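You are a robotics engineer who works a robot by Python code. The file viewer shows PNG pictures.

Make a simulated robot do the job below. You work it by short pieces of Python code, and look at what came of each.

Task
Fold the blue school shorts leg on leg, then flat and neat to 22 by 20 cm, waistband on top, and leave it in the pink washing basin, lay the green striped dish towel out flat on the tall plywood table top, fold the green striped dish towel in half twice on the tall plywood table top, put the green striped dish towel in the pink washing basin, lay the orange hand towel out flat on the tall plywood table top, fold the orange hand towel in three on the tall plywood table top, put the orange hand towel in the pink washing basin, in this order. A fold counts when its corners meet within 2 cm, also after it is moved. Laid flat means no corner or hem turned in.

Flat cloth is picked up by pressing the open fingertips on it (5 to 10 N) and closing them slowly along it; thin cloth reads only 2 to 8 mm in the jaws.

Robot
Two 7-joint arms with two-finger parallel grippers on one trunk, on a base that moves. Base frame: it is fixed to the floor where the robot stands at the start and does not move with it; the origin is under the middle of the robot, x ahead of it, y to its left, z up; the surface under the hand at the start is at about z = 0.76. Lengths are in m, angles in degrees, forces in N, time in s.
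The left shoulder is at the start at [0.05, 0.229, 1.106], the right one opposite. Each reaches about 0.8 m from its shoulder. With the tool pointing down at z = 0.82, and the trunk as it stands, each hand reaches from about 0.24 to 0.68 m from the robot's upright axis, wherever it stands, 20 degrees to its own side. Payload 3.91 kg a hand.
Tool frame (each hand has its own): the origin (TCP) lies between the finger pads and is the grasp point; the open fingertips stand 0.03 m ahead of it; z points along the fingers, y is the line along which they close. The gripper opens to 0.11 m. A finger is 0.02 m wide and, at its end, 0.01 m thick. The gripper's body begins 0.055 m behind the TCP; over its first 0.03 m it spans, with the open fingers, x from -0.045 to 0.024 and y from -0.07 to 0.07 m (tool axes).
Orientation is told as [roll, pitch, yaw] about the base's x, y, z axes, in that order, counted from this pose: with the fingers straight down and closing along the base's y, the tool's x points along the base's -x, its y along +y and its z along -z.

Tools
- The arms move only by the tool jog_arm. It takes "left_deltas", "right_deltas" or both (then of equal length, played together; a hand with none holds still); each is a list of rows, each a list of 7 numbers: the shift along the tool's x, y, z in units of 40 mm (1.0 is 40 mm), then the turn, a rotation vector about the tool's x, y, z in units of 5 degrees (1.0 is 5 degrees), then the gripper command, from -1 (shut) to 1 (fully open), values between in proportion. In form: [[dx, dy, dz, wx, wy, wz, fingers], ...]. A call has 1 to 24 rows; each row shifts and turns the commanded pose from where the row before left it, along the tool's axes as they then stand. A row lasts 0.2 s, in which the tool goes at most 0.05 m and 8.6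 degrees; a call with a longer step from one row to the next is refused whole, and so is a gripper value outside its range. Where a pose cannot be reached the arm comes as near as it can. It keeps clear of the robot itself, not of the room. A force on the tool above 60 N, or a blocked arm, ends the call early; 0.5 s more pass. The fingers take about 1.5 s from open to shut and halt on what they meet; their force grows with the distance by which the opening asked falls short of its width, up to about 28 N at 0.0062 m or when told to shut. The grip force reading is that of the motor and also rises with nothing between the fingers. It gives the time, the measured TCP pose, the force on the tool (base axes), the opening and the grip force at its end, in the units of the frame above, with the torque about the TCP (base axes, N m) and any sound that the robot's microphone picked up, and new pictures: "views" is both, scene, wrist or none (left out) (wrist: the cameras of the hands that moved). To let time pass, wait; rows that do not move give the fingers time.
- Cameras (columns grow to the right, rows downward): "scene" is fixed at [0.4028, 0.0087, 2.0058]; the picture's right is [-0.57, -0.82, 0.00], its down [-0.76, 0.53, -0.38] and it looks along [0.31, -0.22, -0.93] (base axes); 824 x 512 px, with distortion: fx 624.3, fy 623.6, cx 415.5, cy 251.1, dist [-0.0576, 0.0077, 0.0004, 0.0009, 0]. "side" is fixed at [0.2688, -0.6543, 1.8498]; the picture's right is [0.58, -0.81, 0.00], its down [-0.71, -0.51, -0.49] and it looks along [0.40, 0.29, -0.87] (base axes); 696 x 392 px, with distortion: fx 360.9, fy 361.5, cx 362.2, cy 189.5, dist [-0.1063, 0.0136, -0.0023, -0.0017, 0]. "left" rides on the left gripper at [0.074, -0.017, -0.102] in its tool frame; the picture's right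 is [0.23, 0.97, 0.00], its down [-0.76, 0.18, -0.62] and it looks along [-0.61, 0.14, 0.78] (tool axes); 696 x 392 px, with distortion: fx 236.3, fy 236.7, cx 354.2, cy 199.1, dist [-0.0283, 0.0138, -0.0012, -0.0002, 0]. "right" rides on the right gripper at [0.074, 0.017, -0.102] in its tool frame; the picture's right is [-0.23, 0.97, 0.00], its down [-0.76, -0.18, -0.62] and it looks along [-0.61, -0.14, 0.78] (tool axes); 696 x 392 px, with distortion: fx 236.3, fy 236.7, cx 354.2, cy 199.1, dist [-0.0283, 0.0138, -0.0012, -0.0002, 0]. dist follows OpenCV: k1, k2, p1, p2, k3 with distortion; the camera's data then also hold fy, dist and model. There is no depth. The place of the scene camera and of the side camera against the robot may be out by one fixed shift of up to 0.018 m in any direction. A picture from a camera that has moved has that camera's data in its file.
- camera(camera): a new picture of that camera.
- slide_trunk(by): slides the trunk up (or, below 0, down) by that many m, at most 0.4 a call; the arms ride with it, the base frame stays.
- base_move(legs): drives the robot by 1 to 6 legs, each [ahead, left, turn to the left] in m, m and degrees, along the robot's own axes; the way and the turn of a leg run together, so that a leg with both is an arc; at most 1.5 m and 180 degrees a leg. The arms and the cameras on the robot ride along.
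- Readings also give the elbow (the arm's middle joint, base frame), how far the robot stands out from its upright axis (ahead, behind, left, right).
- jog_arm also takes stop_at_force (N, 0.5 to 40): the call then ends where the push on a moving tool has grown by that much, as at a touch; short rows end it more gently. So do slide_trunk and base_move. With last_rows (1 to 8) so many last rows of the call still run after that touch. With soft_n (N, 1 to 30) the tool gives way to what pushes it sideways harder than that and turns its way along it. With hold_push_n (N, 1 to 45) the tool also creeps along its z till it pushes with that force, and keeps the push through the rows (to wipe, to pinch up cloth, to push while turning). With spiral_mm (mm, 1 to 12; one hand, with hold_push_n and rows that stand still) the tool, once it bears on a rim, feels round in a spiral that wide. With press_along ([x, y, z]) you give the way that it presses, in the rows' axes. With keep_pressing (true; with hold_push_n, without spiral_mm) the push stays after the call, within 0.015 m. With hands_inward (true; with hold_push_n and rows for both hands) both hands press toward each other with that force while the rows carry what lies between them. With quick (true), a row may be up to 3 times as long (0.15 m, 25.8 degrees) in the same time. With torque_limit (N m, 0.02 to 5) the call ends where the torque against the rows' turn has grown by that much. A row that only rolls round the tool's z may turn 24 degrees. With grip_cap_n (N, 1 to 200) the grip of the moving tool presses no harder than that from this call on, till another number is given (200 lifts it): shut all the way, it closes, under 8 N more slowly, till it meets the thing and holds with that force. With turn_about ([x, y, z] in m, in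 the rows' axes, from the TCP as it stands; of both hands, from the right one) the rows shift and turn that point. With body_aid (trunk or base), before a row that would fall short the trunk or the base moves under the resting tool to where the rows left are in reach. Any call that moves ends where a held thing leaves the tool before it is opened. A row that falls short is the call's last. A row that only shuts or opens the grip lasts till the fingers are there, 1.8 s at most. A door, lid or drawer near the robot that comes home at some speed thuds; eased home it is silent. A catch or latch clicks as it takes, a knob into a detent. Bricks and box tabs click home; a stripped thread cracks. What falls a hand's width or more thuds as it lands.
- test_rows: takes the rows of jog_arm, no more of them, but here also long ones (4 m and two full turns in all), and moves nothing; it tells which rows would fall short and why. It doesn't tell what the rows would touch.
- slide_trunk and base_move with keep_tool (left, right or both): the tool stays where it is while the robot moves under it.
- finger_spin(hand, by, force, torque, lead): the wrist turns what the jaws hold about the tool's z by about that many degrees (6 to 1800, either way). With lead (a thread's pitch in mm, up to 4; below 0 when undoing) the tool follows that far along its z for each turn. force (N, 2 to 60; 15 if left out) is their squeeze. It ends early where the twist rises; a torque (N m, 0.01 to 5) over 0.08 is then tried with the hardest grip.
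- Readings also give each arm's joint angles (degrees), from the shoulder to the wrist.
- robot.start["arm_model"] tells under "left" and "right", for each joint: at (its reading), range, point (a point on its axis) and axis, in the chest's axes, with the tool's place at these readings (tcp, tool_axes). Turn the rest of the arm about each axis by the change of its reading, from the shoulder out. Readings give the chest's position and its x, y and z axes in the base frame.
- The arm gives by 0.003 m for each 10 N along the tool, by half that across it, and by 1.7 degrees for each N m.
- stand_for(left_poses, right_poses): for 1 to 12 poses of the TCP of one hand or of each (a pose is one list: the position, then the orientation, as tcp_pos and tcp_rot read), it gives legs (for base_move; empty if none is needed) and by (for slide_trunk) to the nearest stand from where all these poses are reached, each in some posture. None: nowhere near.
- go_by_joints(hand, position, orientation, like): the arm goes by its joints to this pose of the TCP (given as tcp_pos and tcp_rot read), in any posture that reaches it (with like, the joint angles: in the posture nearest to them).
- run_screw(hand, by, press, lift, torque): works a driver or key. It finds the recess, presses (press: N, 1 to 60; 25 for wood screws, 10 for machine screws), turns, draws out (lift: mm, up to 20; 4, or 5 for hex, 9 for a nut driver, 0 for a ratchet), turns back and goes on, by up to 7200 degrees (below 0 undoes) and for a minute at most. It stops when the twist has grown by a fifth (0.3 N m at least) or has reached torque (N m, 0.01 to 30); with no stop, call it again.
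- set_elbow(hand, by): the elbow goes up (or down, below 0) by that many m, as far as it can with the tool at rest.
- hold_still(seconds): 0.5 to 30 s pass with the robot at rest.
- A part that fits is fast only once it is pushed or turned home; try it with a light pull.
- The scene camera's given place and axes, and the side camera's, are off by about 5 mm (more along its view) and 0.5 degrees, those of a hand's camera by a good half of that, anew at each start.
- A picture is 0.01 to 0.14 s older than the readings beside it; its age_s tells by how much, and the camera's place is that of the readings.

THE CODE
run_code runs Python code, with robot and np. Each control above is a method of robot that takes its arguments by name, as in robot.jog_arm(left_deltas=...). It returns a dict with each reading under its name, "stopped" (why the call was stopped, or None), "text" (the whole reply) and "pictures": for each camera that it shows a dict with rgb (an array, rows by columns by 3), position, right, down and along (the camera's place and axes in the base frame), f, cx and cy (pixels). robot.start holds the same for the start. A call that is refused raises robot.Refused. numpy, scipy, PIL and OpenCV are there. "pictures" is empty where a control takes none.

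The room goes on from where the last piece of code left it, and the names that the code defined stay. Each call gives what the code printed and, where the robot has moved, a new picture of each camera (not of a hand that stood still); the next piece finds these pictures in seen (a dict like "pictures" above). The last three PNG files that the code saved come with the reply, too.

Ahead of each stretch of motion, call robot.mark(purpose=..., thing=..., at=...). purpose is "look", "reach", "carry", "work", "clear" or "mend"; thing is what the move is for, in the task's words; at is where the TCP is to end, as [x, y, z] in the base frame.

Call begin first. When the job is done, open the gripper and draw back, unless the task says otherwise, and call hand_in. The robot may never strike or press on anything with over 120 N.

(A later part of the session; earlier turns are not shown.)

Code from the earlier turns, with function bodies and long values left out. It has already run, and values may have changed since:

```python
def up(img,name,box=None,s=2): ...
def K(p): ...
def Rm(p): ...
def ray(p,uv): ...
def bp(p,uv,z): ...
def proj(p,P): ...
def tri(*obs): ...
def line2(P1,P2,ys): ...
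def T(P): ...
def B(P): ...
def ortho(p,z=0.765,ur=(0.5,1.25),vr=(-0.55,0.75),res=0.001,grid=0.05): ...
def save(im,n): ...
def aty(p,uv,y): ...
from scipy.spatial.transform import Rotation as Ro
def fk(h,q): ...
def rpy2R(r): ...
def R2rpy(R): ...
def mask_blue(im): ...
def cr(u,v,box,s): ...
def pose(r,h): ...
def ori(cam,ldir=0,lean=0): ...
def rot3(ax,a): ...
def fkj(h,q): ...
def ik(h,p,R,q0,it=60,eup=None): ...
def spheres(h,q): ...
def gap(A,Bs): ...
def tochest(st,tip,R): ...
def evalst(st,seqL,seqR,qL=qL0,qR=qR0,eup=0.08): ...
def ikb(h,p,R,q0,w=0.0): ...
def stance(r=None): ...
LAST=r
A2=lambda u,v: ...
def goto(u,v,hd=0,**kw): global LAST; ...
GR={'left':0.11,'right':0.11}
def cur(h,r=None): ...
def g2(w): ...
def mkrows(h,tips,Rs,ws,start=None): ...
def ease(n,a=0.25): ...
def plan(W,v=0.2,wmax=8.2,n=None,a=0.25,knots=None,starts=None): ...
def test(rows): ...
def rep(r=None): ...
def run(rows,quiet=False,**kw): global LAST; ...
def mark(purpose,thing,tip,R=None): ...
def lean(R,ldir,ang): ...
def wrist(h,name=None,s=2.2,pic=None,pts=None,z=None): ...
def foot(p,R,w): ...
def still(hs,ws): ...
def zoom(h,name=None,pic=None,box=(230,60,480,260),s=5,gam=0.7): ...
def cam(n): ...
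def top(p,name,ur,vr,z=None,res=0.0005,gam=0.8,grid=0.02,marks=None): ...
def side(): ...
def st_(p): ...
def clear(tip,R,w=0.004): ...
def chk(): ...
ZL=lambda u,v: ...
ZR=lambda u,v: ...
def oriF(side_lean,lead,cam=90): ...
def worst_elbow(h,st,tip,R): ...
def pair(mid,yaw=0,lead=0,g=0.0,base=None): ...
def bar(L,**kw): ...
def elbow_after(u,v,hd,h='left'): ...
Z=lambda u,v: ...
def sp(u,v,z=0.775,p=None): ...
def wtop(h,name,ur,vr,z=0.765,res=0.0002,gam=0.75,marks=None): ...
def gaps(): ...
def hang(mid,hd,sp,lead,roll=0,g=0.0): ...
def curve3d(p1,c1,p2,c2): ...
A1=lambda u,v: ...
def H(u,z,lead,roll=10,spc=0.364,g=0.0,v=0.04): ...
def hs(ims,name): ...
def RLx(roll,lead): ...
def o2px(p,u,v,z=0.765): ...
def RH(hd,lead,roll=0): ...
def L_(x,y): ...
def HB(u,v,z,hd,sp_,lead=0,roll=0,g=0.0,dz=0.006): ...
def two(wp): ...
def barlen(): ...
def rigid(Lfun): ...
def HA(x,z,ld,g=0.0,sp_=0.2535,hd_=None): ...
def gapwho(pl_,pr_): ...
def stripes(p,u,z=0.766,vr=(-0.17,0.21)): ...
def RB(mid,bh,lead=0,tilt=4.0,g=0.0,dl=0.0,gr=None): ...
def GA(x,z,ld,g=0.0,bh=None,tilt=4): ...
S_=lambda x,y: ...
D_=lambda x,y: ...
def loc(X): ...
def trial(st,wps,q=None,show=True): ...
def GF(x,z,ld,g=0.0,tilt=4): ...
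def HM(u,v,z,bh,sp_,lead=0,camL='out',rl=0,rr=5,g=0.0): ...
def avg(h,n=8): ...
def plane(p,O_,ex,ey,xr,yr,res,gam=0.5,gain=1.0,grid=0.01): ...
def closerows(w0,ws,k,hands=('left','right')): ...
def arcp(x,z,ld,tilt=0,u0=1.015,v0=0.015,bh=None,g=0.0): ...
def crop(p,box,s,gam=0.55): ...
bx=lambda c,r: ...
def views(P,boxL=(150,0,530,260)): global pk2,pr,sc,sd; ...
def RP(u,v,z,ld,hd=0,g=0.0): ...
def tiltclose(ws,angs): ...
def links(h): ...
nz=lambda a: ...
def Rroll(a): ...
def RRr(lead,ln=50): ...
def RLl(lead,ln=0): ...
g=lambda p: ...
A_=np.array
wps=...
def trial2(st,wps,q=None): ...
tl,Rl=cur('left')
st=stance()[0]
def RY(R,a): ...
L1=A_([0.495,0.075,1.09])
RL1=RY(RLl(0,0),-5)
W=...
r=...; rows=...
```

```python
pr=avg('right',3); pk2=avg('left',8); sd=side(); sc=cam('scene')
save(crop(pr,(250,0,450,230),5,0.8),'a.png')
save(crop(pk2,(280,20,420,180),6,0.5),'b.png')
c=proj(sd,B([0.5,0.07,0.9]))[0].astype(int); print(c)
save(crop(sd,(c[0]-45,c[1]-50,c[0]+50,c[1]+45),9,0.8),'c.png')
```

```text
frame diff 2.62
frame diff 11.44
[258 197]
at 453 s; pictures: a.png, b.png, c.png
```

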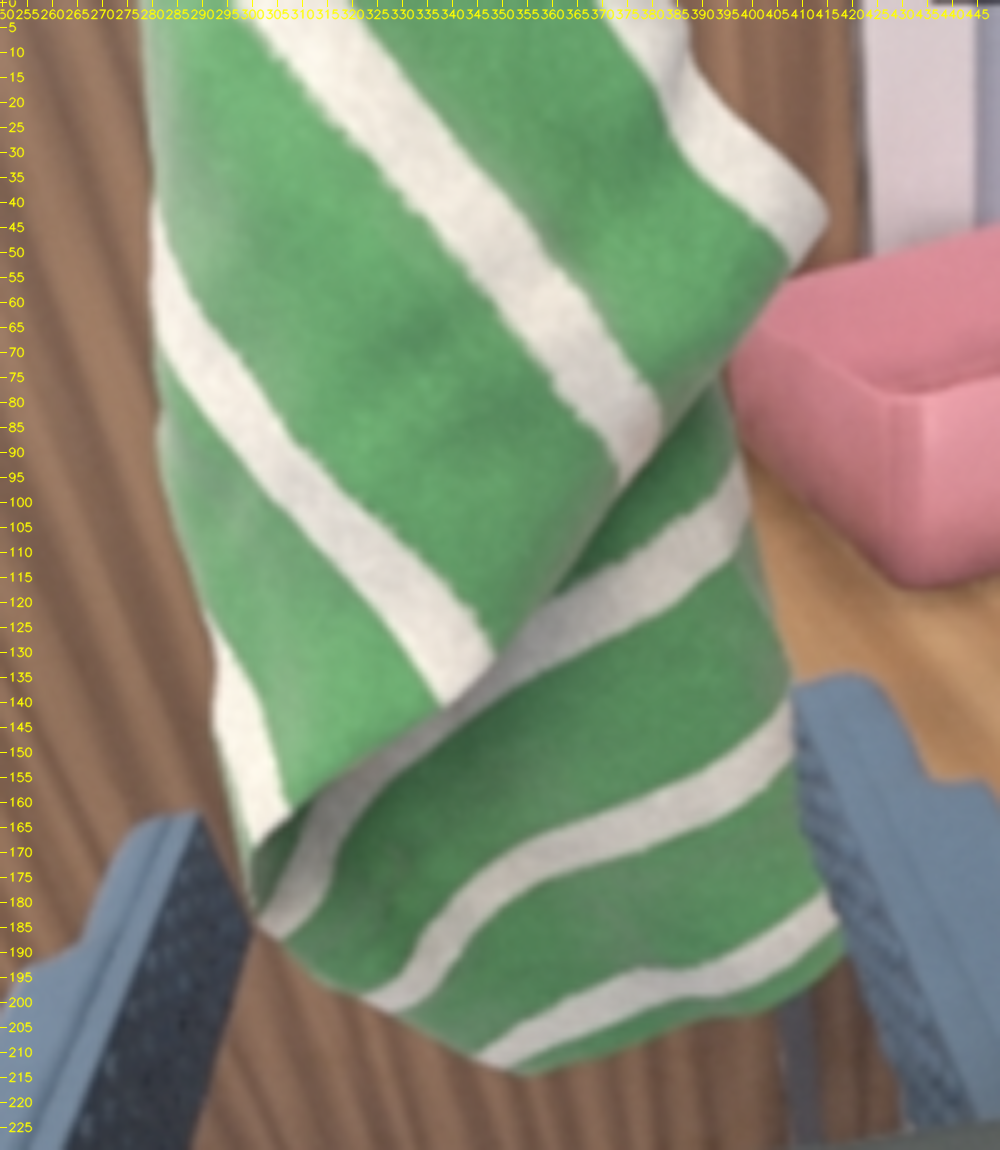

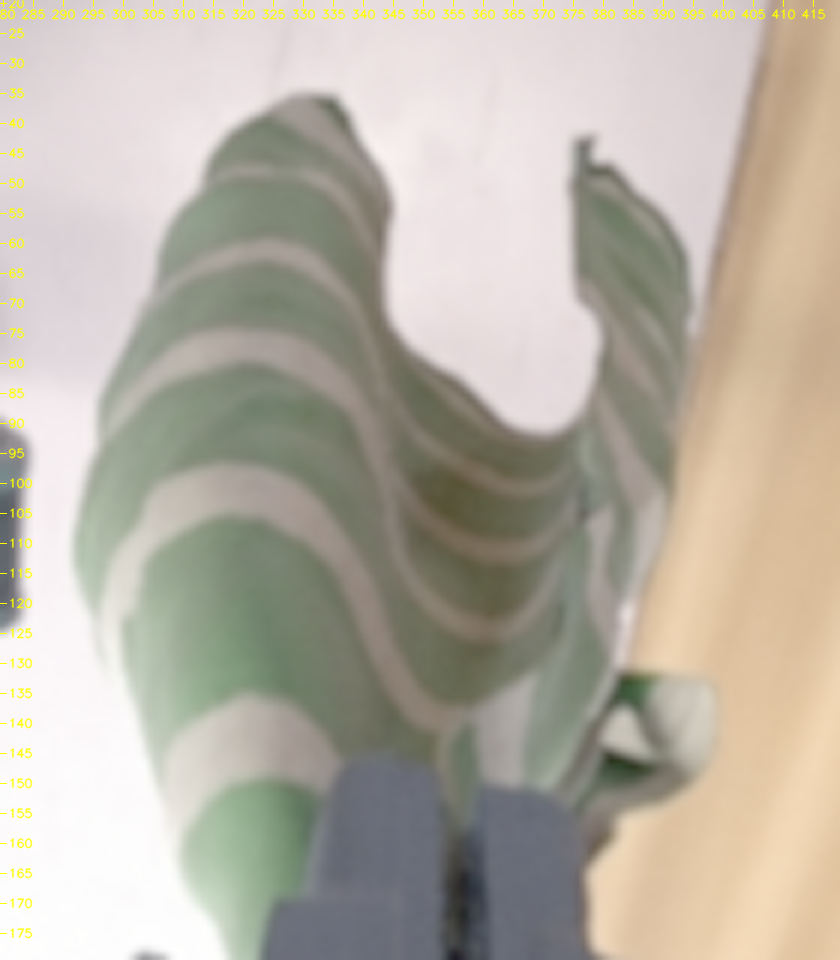

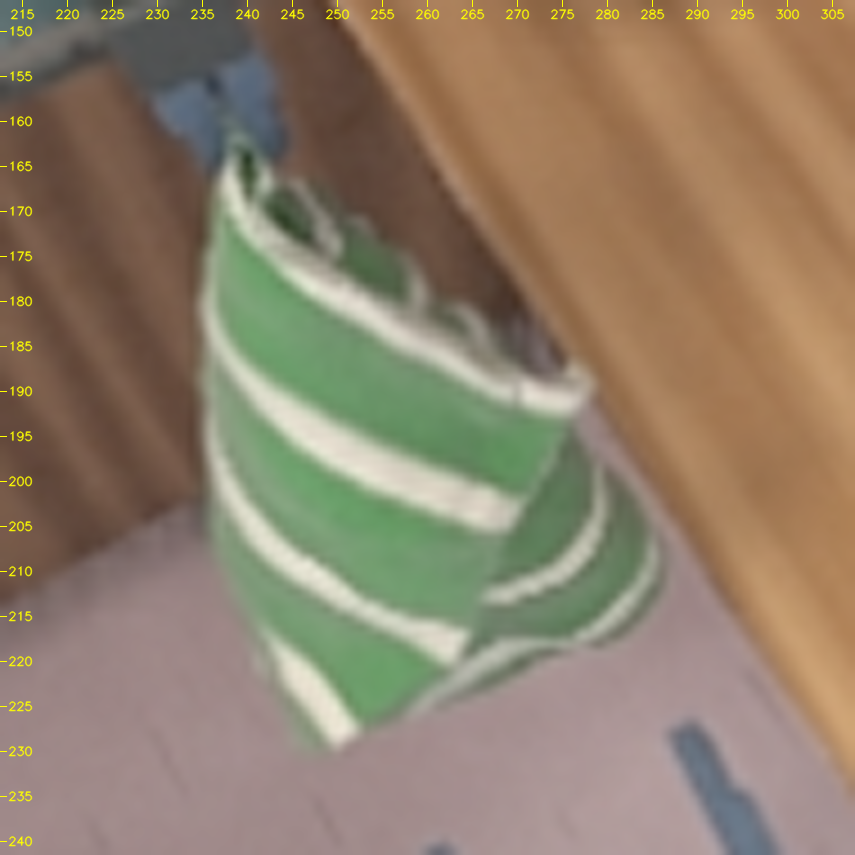

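```python
def T3(*a):
    r=tri(*a); return r
for nm,a in (('apex',((pr,(415.5,43)),(pk2,(399,141)))),('apex+side',((pr,(415.5,43)),(pk2,(399,141)),(sd,(278,190)))),
             ('apex low',((pr,(408,53)),(sd,(275,193)))),('stripe1',((pr,(378,91)),(sd,(269.5,203.5)))),('stripe2',((pr,(344,136)),(sd,(263.5,218.5)))),
             ('hem kink',((pr,(387,12)),(sd,(270,189))))):
    r=tri(*a); P=r[0] if isinstance(r,tuple) else r
    print(nm,T(P).round(4), r[1] if isinstance(r,tuple) else '')
```

```text
apex [0.5583 0.0311 0.9464] [0.0003, 0.0003]
apex+side [0.5578 0.0318 0.9469] [0.0007, 0.0008, 0.0011]
apex low [0.5482 0.0315 0.9408] [0.0028, 0.0028]
stripe1 [0.5183 0.0239 0.9184] [0.0007, 0.0007]
stripe2 [0.4802 0.0044 0.8933] [0.0011, 0.0011]
hem kink [0.5372 0.0322 0.9727] [0.0001, 0.0001]
at 453 s; pictures: none, as the robot has not moved
```

```python
L2=A_([0.49,0.085,1.09]); RL2=RY(RLl(0,0),-85); RR2=RY(RRr(0,80),15)
rows=plan({'left':[(L2,RL2,0.0)],'right':[(A_([0.470,-0.028,0.953]),RR2,0.06)]},v=0.12,n=13); gaps(); r=test(rows)
if 'every row' in r['text']:
    mark('mend','green striped dish towel',[0.455,0.035,0.945],RR2); run(rows)
    pr=avg('right',3); pk2=avg('left',8); sd=side()
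    save(crop(pr,(250,20,450,220),5,0.8),'a.png')
    save(crop(pk2,(280,20,440,200),6,0.5),'b.png')
    c=proj(sd,B([0.48,0.04,0.94]))[0].astype(int); print(c)
    save(crop(sd,(c[0]-45,c[1]-50,c[0]+50,c[1]+45),9,0.8),'c.png')
```

```text
gap min 0.161 ik err 0.0 end q [116.  25. -84.  96. -64. 103.  80.] [ 55.  53. -66. 105. -33.  58. -83.]
13 rows: every row is in reach
left tip [0.4903 0.0856 1.0894] z [-0. -0. -1.] x [ 1.    0.09 -0.  ] w 0.0027 gf 28.3 F [ 0.1  1.1 -0.1] q [115, 25, -84, 96, -65, 104, 80] elb [0.4  0.36 1.23]
right tip [ 0.4703 -0.028   0.953 ] z [-0.26  0.95 -0.18] x [-0.04  0.17  0.98] w 0.0598 gf 0.0 F [ 0.6 -0.6  1.5] q [55, 53, -65, 104, -33, 59, -83] elb [ 0.31 -0.44  1.  ]
stance [0.0897 0.0199 0.0589 1.1054] t 456.0 stopped None
["left joints allow a turn about the tool's z of: [250.0, -130.0]", "right joints allow a turn about the tool's z of: [300.0, -110.0]"]
frame diff 3.31
frame diff 2.22
[253 202]
at 457 s; pictures: scene, right, left, side, a.png, b.png, c.png
```

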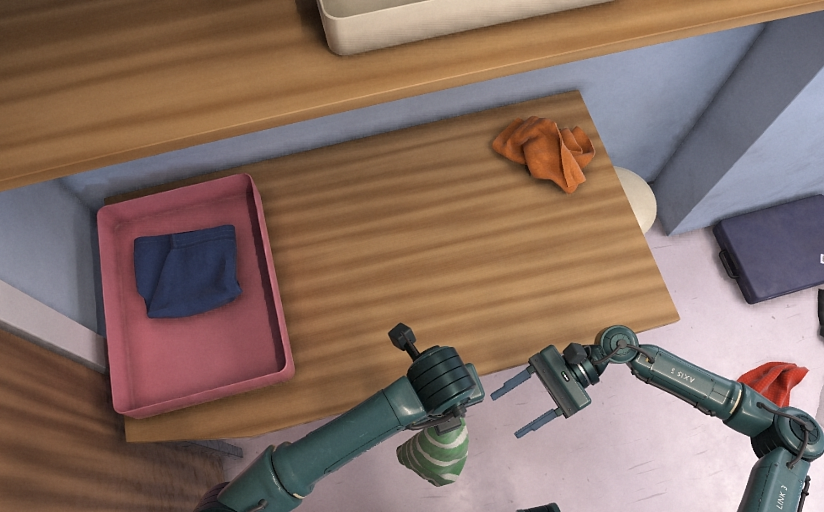

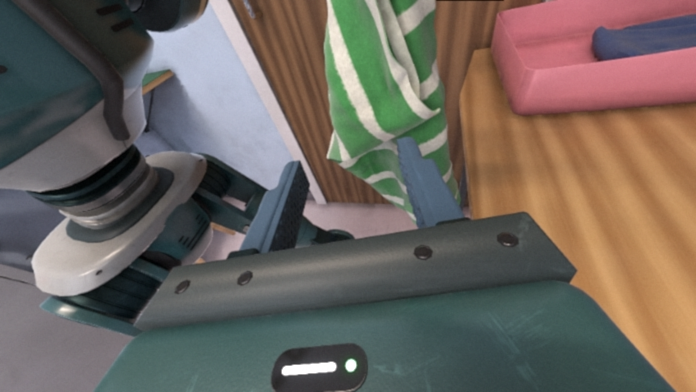

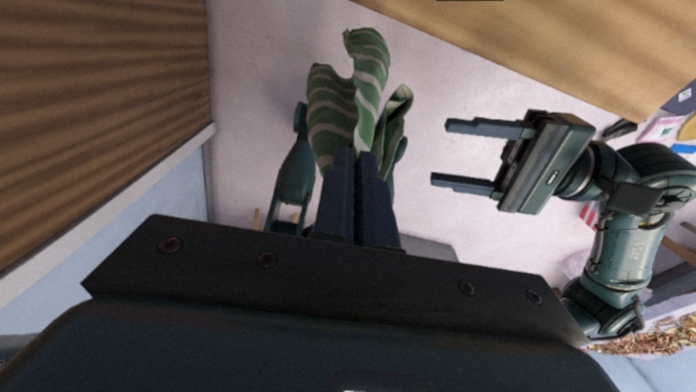

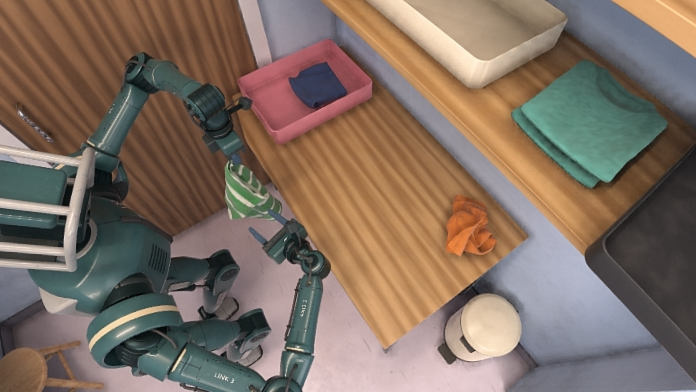

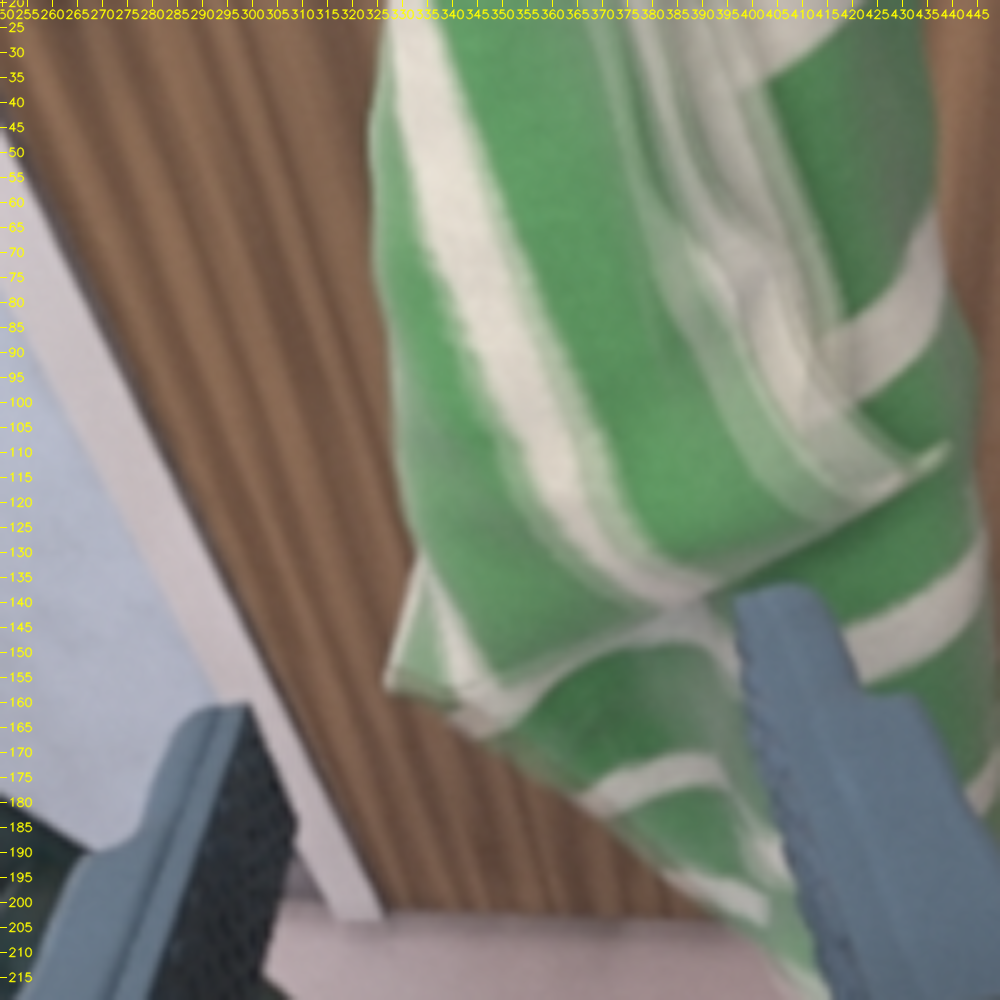

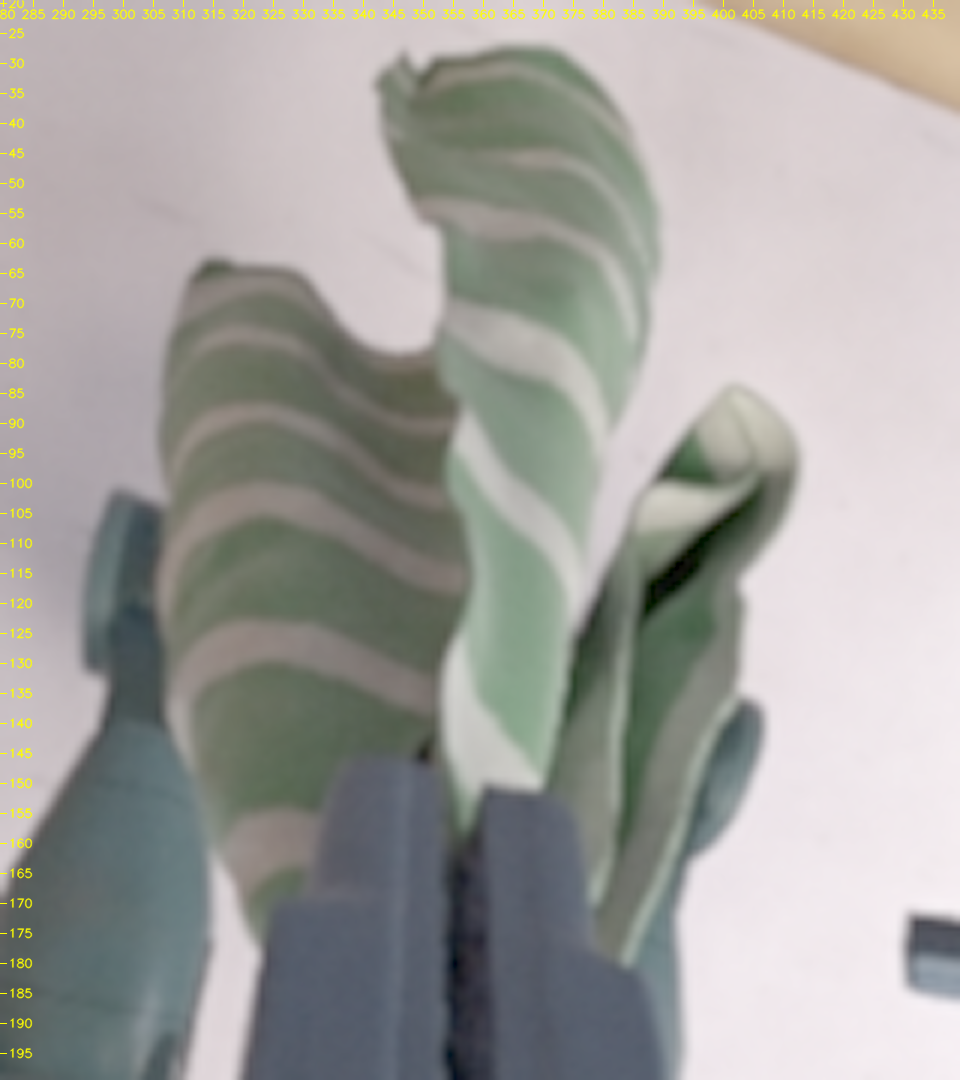

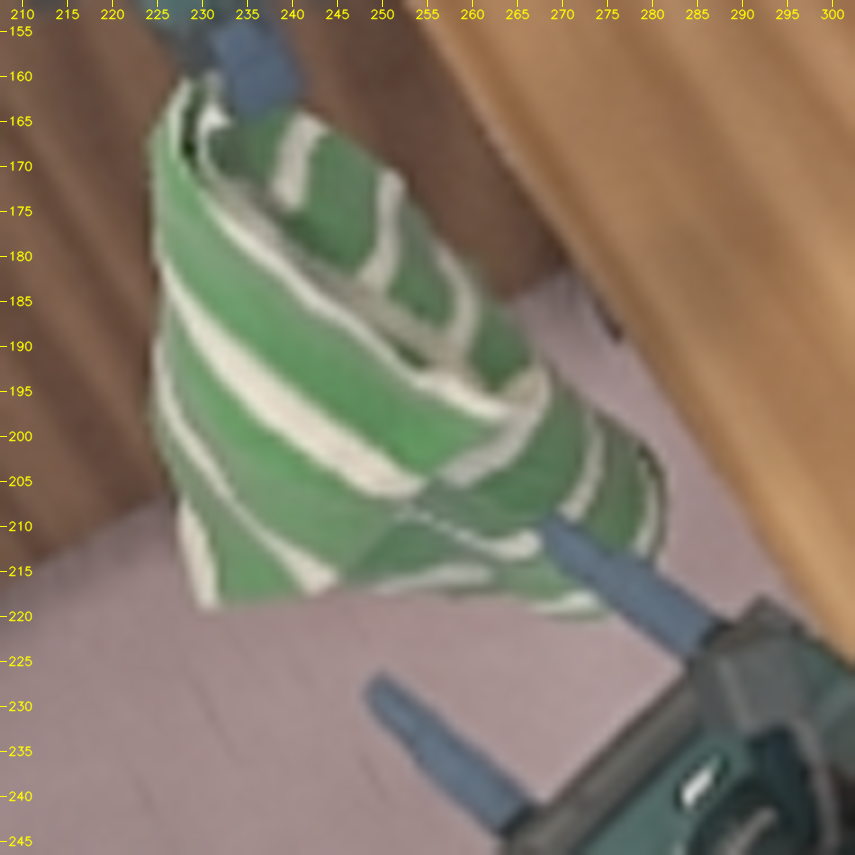

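```python
import time; time.sleep(2)
pr=avg('right',3); pk2=avg('left',6); sd=side()
save(crop(pr,(290,0,470,200),5,0.8),'a.png')
save(crop(pk2,(320,20,440,200),6,0.6),'b.png')
save(crop(sd,(210,150,300,240),10,0.8),'c.png')
```

```text
frame diff 10.03
frame diff 2.39
at 457 s; pictures: a.png, b.png, c.png
```

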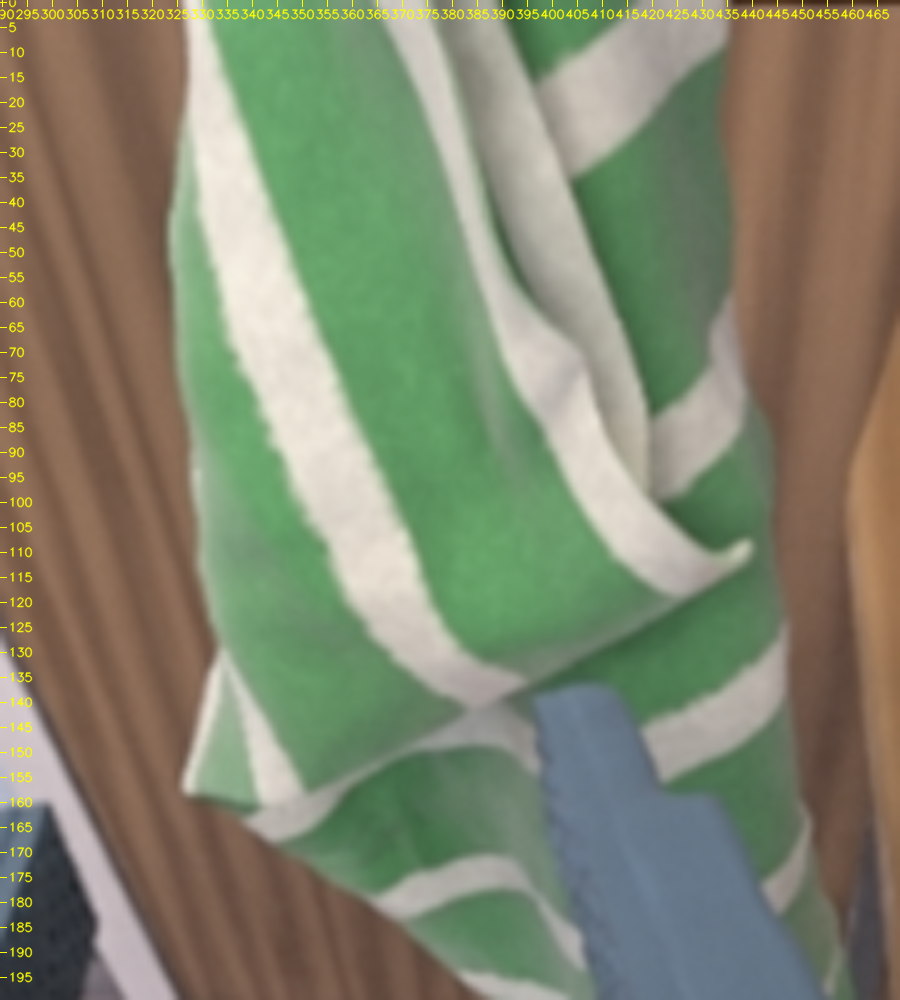

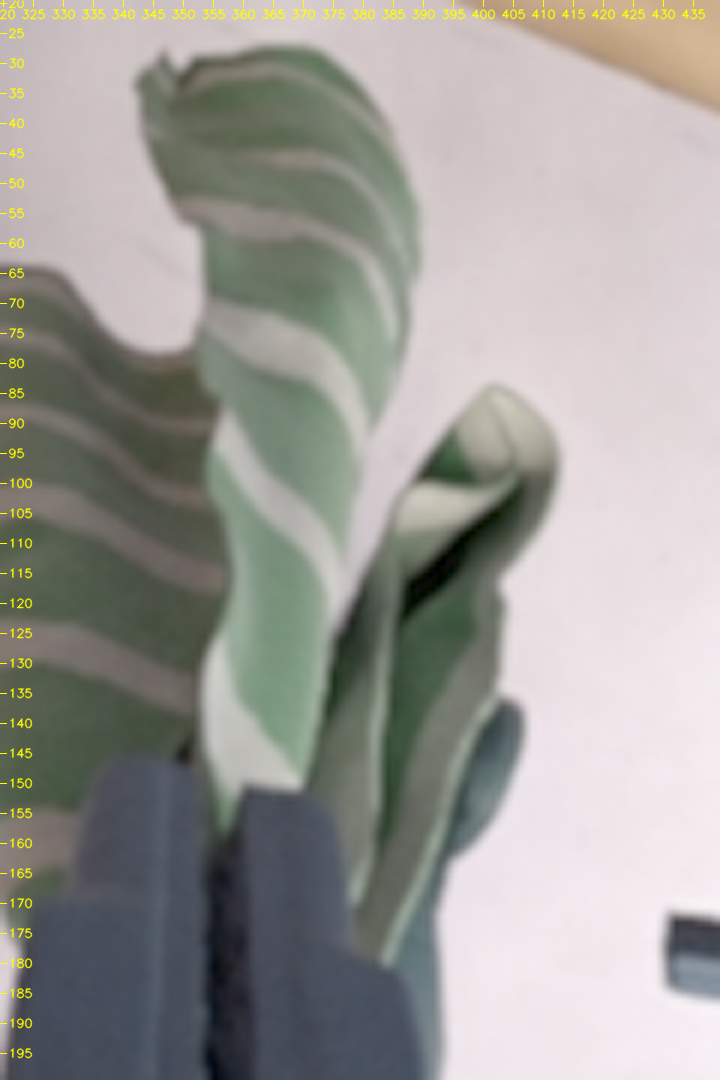

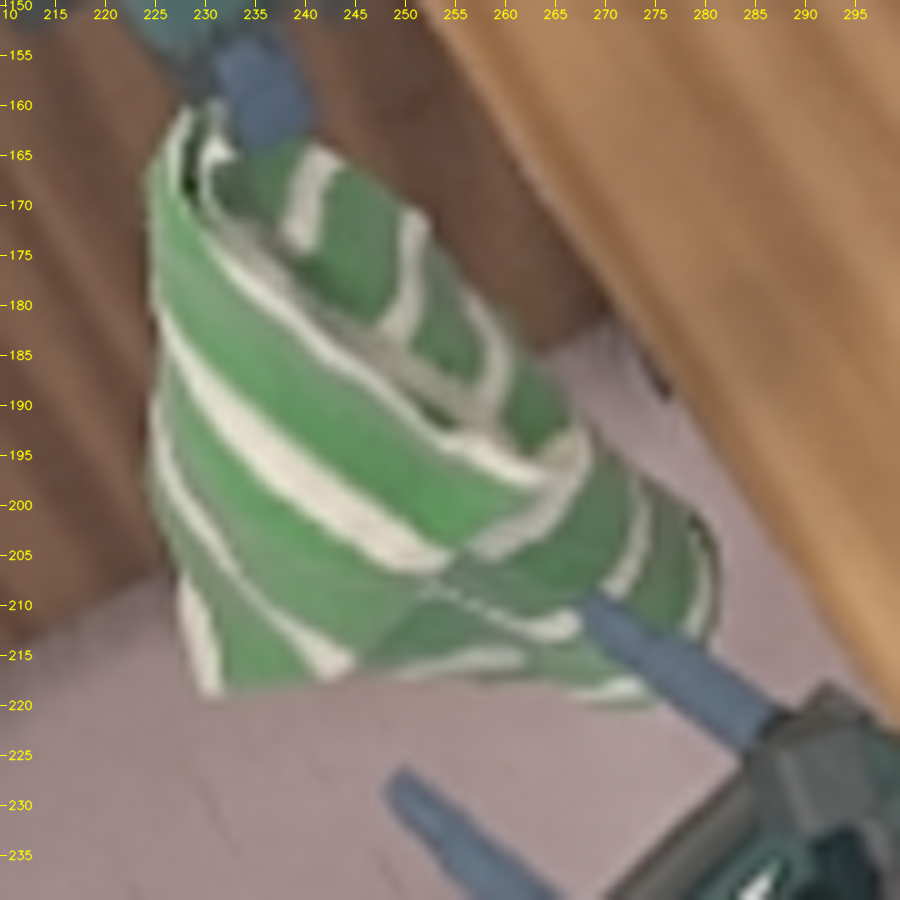

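```python
for nm,a in (('tip',((pr,(439.5,108.5)),(pk2,(402,84)))),('tip3',((pr,(439.5,108.5)),(pk2,(402,84)),(sd,(267,193)))),
             ('hem bend',((pr,(428,113)),(pk2,(411,94)))),('hem bend s',((pr,(428,113)),(sd,(264,196)))),
             ('stripe1',((pr,(389,139)),(sd,(252.5,206)))),('stripe2',((pr,(346,160)),(sd,(243,216.5)))),('stripe3',((pr,(327,158)),(sd,(230.5,219)))),
             ('hem kink',((pr,(405,69)),(pk2,(403,119)))),('hem kink s',((pr,(405,69)),(sd,(254,192.5)))),('R1 low',((pr,(419,97)),(pk2,(386,104)))),('R1 low2',((pr,(419,97)),(pk2,(405,98))))):
    X,e=tri(*a); print(nm,T(X).round(4),e)
print(cur('right'))
```

```text
tip [0.5212 0.0404 0.9459] [0.0011, 0.0011]
tip3 [0.5228 0.0409 0.9467] [0.0012, 0.0025, 0.0031]
hem bend [0.5144 0.0278 0.9502] [0.0003, 0.0003]
hem bend s [0.514  0.0404 0.9427] [0.0002, 0.0002]
stripe1 [0.4748 0.051  0.9108] [0.0029, 0.0029]
stripe2 [0.4326 0.0418 0.8965] [0.0011, 0.0011]
stripe3 [0.3969 0.0661 0.8792] [0.0008, 0.0008]
hem kink [0.4974 0.0341 0.9813] [0.0019, 0.0019]
hem kink s [0.496  0.0463 0.9756] [0.0018, 0.0018]
R1 low [0.5019 0.0502 0.9527] [0.0049, 0.0049]
R1 low2 [0.5091 0.0348 0.9593] [0.0015, 0.0015]
(array([ 0.4703, -0.028 ,  0.953 ]), array([[-0.041 ,  0.9642, -0.2619],
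       [ 0.1723,  0.265 ,  0.9487],
       [ 0.9842, -0.0062, -0.177 ]]))
at 457 s; pictures: none, as the robot has not moved
```

```python
RL3=RY(RLl(0,0),-160)
rows=plan({'left':[(L2+[0.008,0,0],RL3,0.0)]},v=0.12,n=14,a=0.4); gaps(); r=test(rows)
if 'every row' in r['text']:
    run(rows); time.sleep(2.5)
    pr=avg('right',3); pk2=avg('left',8); sd=side()
    save(crop(pr,(280,0,460,200),5,0.8),'a.png')
    save(crop(pk2,(300,10,440,190),6,0.55),'b.png')
    save(crop(sd,(210,150,300,240),10,0.8),'c.png')
```

```text
gap min 0.161 ik err 0.0 end q [108.  23. -75.  94. -70. 110.   7.] [ 55.  53. -65. 104. -33.  59. -83.]
14 rows: every row is in reach
left tip [0.4976 0.0845 1.0905] z [ 0. -0. -1.] x [ 0.34 -0.94  0.  ] w 0.0027 gf 28.7 F [-0.3  1.2  0.1] q [116, 24, -85, 94, -65, 103, 4] elb [0.4  0.36 1.23]
right tip [ 0.4701 -0.0279  0.9531] z [-0.26  0.95 -0.18] x [-0.04  0.17  0.98] w 0.0598 gf 0.0 F [ 0.6 -0.7  1.4] q [55, 53, -65, 104, -33, 59, -83] elb [ 0.31 -0.44  1.  ]
stance [0.0895 0.02   0.0589 1.1053] t 460.2 stopped None
["left joints allow a turn about the tool's z of: [180.0, -200.0]"]
frame diff 1.31
frame diff 3.65
at 461 s; pictures: scene, left, side, a.png, b.png, c.png
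```

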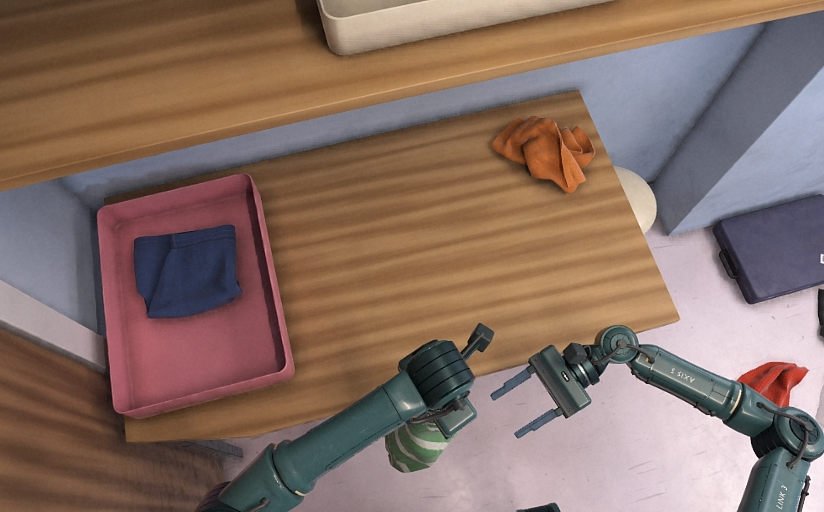

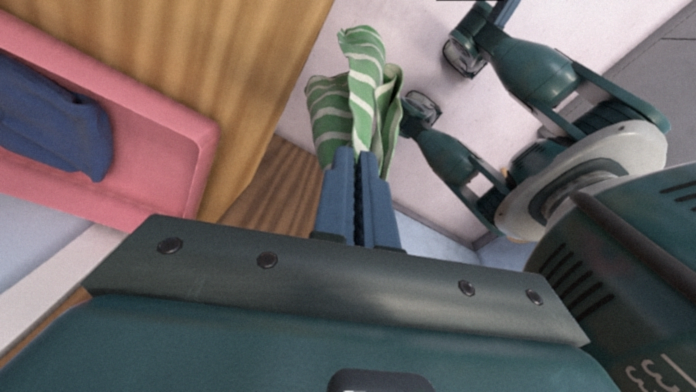

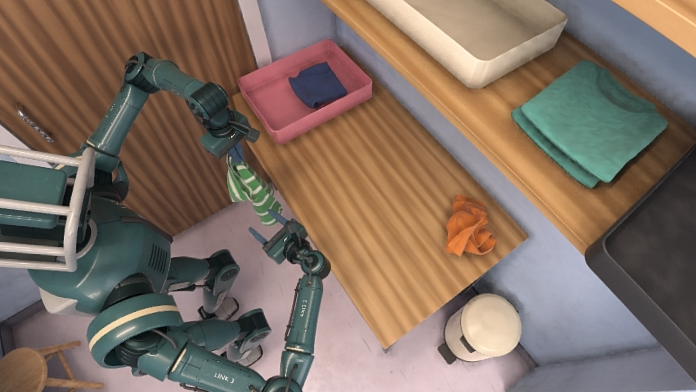

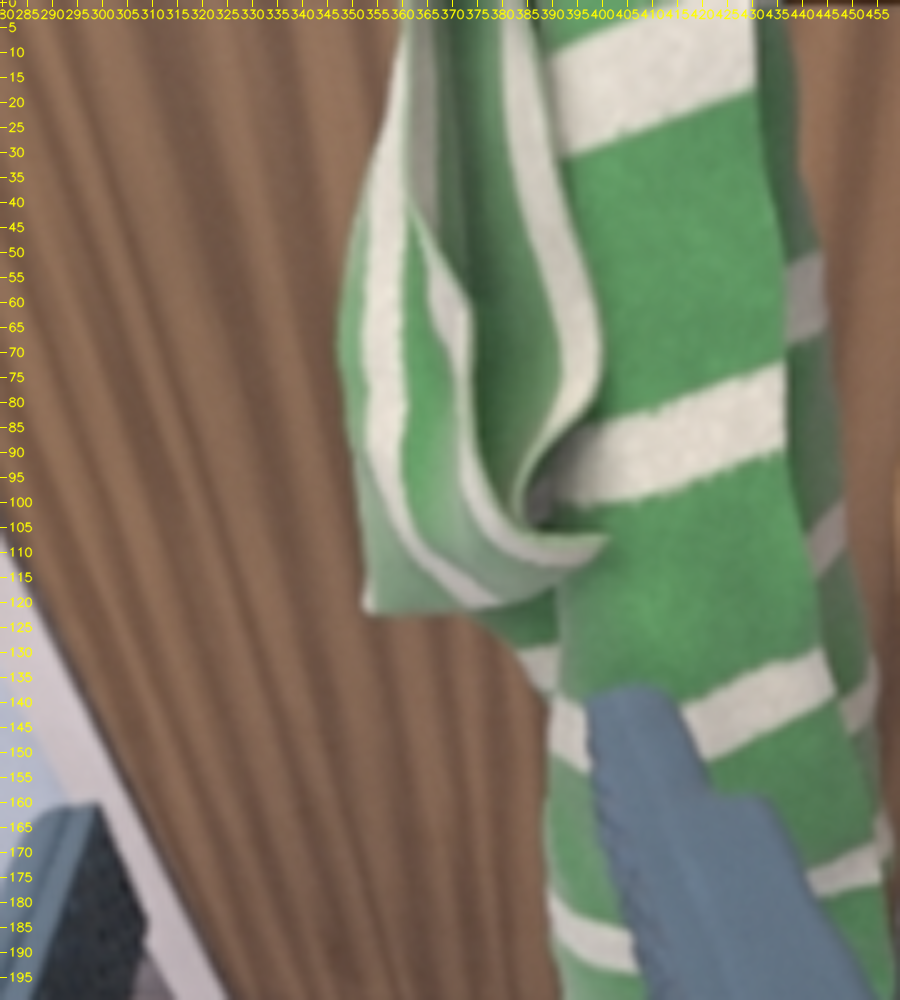

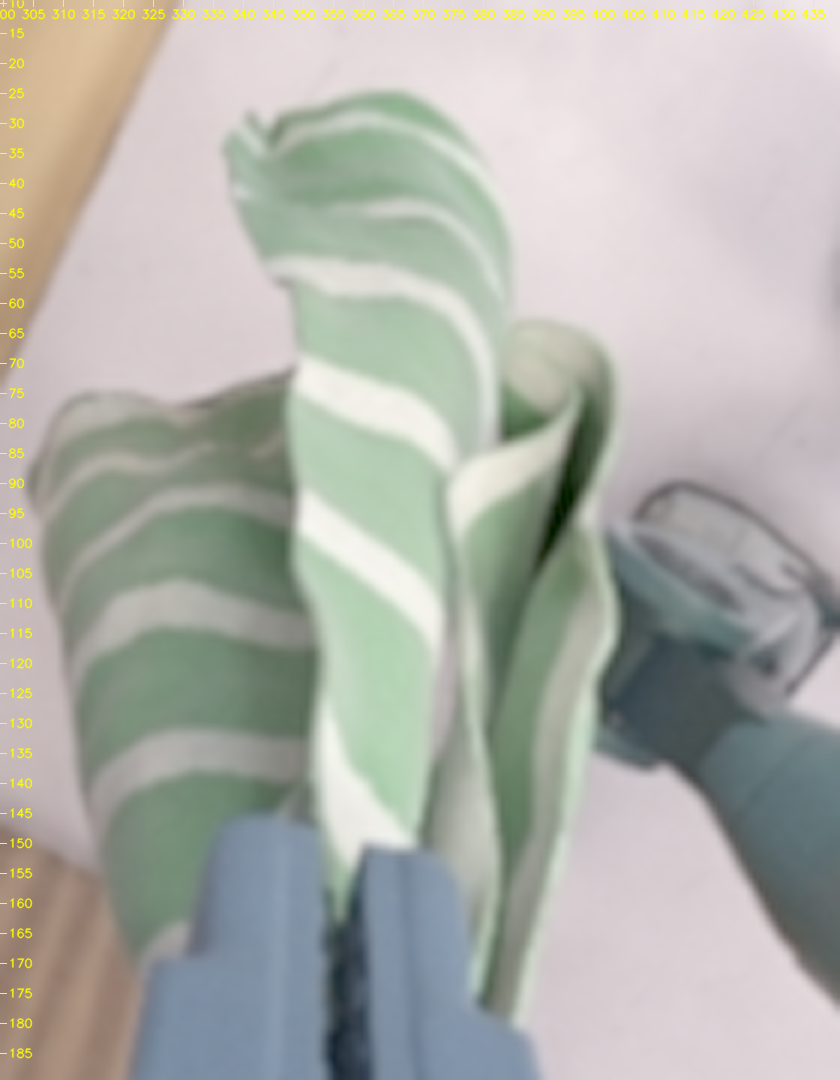

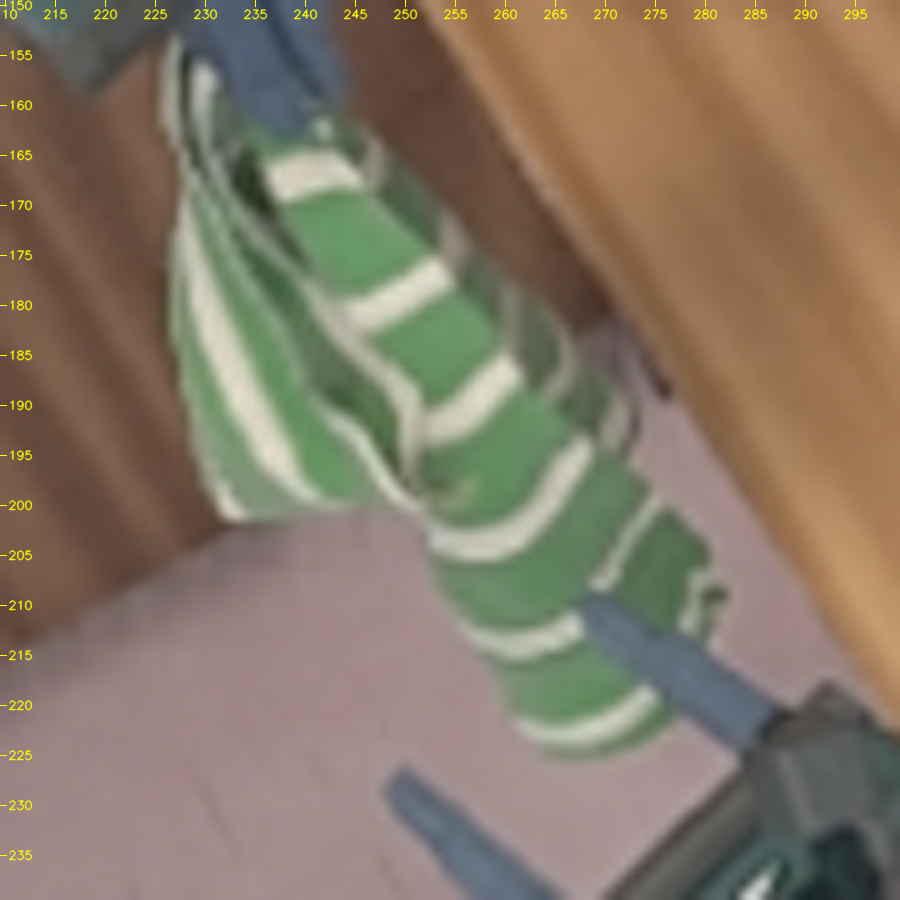

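```python
pr=avg('right',2); pk2=avg('left',4)
PT={}
for nm,a in (('hook',((pr,(401,107.5)),(pk2,(385,65)))),('hook s',((pr,(401,107.5)),(sd,(256.5,198.5)))),
             ('R0 bend',((pr,(380,103)),(pk2,(401.5,72)))),('R1 kink',((pr,(383,99)),(pk2,(396,75)))),('R1 bulge',((pr,(400,72)),(pk2,(374.5,90)))),('R1 bulge s',((pr,(400,72)),(sd,(251.5,189.5)))),
             ('R0 kink',((pr,(373.5,62)),(pk2,(401.5,112)))),('stripe1',((pr,(376,120)),(sd,(241,200)))),('stripe2',((pr,(353,121)),(sd,(233,201.5)))),
             ('body edge s2',((pr,(436.5,72)),(pk2,(350,91)))),('body edge s2b',((pr,(436.5,72)),(sd,(260,185)))),('body edge s1',((pr,(431,18)),(sd,(254.5,178)))),('body edge s3',((pr,(444,130)),(sd,(268,193))))):
    X,e=tri(*a); PT[nm]=T(X); print(nm,T(X).round(4),e)
save(crop(pr,(320,20,460,160),7,0.8),'a.png')
save(crop(pk2,(330,40,420,150),9,0.7),'b.png')
```

```text
frame diff 3.58
frame diff 3.52
hook [0.4918 0.0395 0.9502] [0.0016, 0.0016]
hook s [0.4927 0.0417 0.9486] [0.0003, 0.0003]
R0 bend [0.4762 0.0349 0.9584] [0.0022, 0.0022]
R1 kink [0.4784 0.04   0.9586] [0.0015, 0.0015]
R1 bulge [0.4902 0.0619 0.9682] [0.0017, 0.0017]
R1 bulge s [0.4922 0.0641 0.9672] [0.0006, 0.0006]
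R0 kink [0.464  0.0623 0.9804] [0.0081, 0.0081]
stripe1 [0.4547 0.0909 0.9075] [0.0029, 0.0029]
stripe2 [0.429  0.0991 0.9056] [0.0008, 0.0008]
body edge s2 [0.5137 0.0779 0.9582] [0.006, 0.006]
body edge s2b [0.5198 0.0674 0.9618] [0.0002, 0.0002]
body edge s1 [0.5151 0.0731 0.997 ] [0.0, 0.0]
body edge s3 [0.529  0.0631 0.9102] [0.0016, 0.0016]
at 461 s; pictures: a.png, b.png
```

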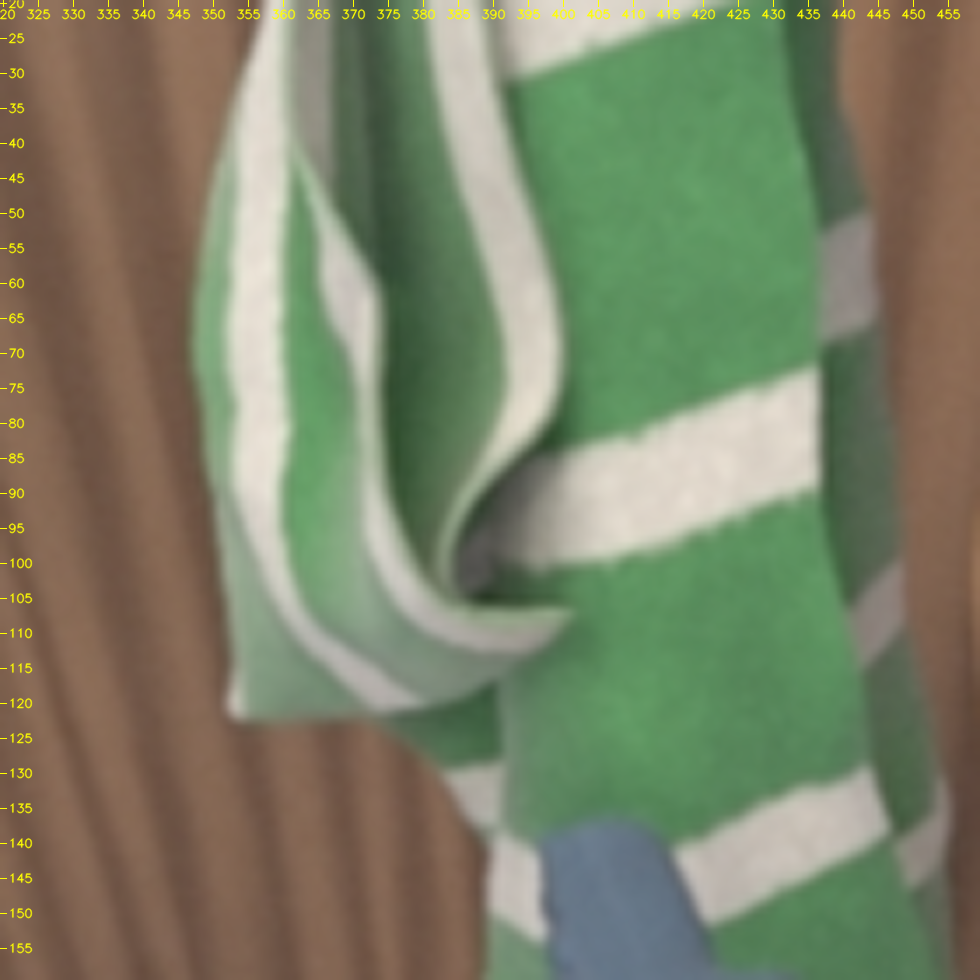

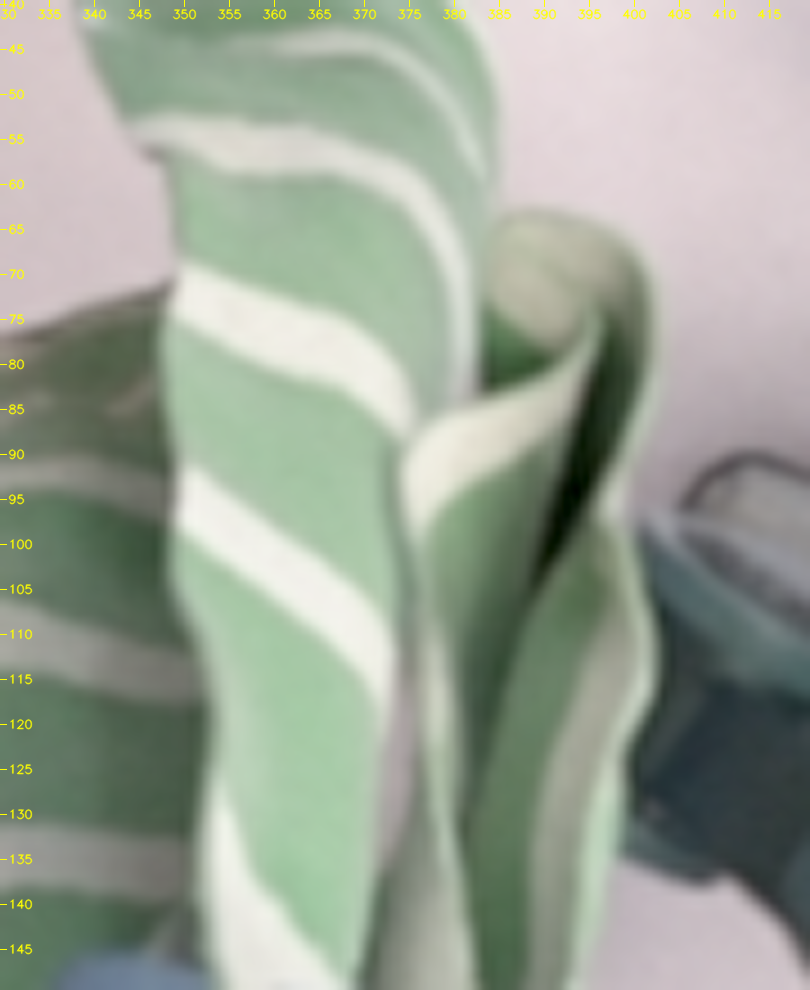

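```python
RL4=RY(RLl(0,0),-215); L4=A_([0.515,0.075,1.09])
rows=plan({'left':[(L4,RL4,0.0)],'right':[(A_([0.474,0.010,0.955]),RR2,0.045)]},v=0.12,n=11,a=0.4); gaps(); r=test(rows)
if 'every row' in r['text']:
    run(rows); time.sleep(2.5)
    pr=avg('right',2); pk2=avg('left',8); sd=side(); pr=avg('right',3)
    save(crop(pr,(290,20,450,180),6,0.8),'a.png')
    save(crop(pk2,(320,10,460,170),6,0.55),'b.png')
    save(crop(sd,(215,150,305,240),10,0.8),'c.png')
```

```text
gap min 0.136 ik err 0.0 end q [111.  21. -79.  89. -70. 107. -52.] [ 56.  47. -67. 104. -36.  54. -80.]
11 rows: every row is in reach
left tip [0.5156 0.075  1.0899] z [-0. -0. -1.] x [-0.57 -0.82  0.  ] w 0.0027 gf 28.7 F [-0.1  1.  -0.4] q [115, 21, -86, 89, -66, 103, -54] elb [0.41 0.34 1.23]
right tip [0.4736 0.0102 0.9548] z [-0.25  0.95 -0.17] x [-0.05  0.17  0.99] w 0.0452 gf 0.0 F [ 0.8 -0.8  1.7] q [56, 47, -67, 104, -36, 54, -80] elb [ 0.33 -0.42  0.99]
stance [0.0895 0.0198 0.0589 1.1054] t 463.8 stopped None
["left joints allow a turn about the tool's z of: [120.0, -260.0]", "right joints allow a turn about the tool's z of: [310.0, -110.0]"]
frame diff 2.24
frame diff 3.19
frame diff 6.42
at 466 s; pictures: scene, right, left, side, a.png, b.png, c.png
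```

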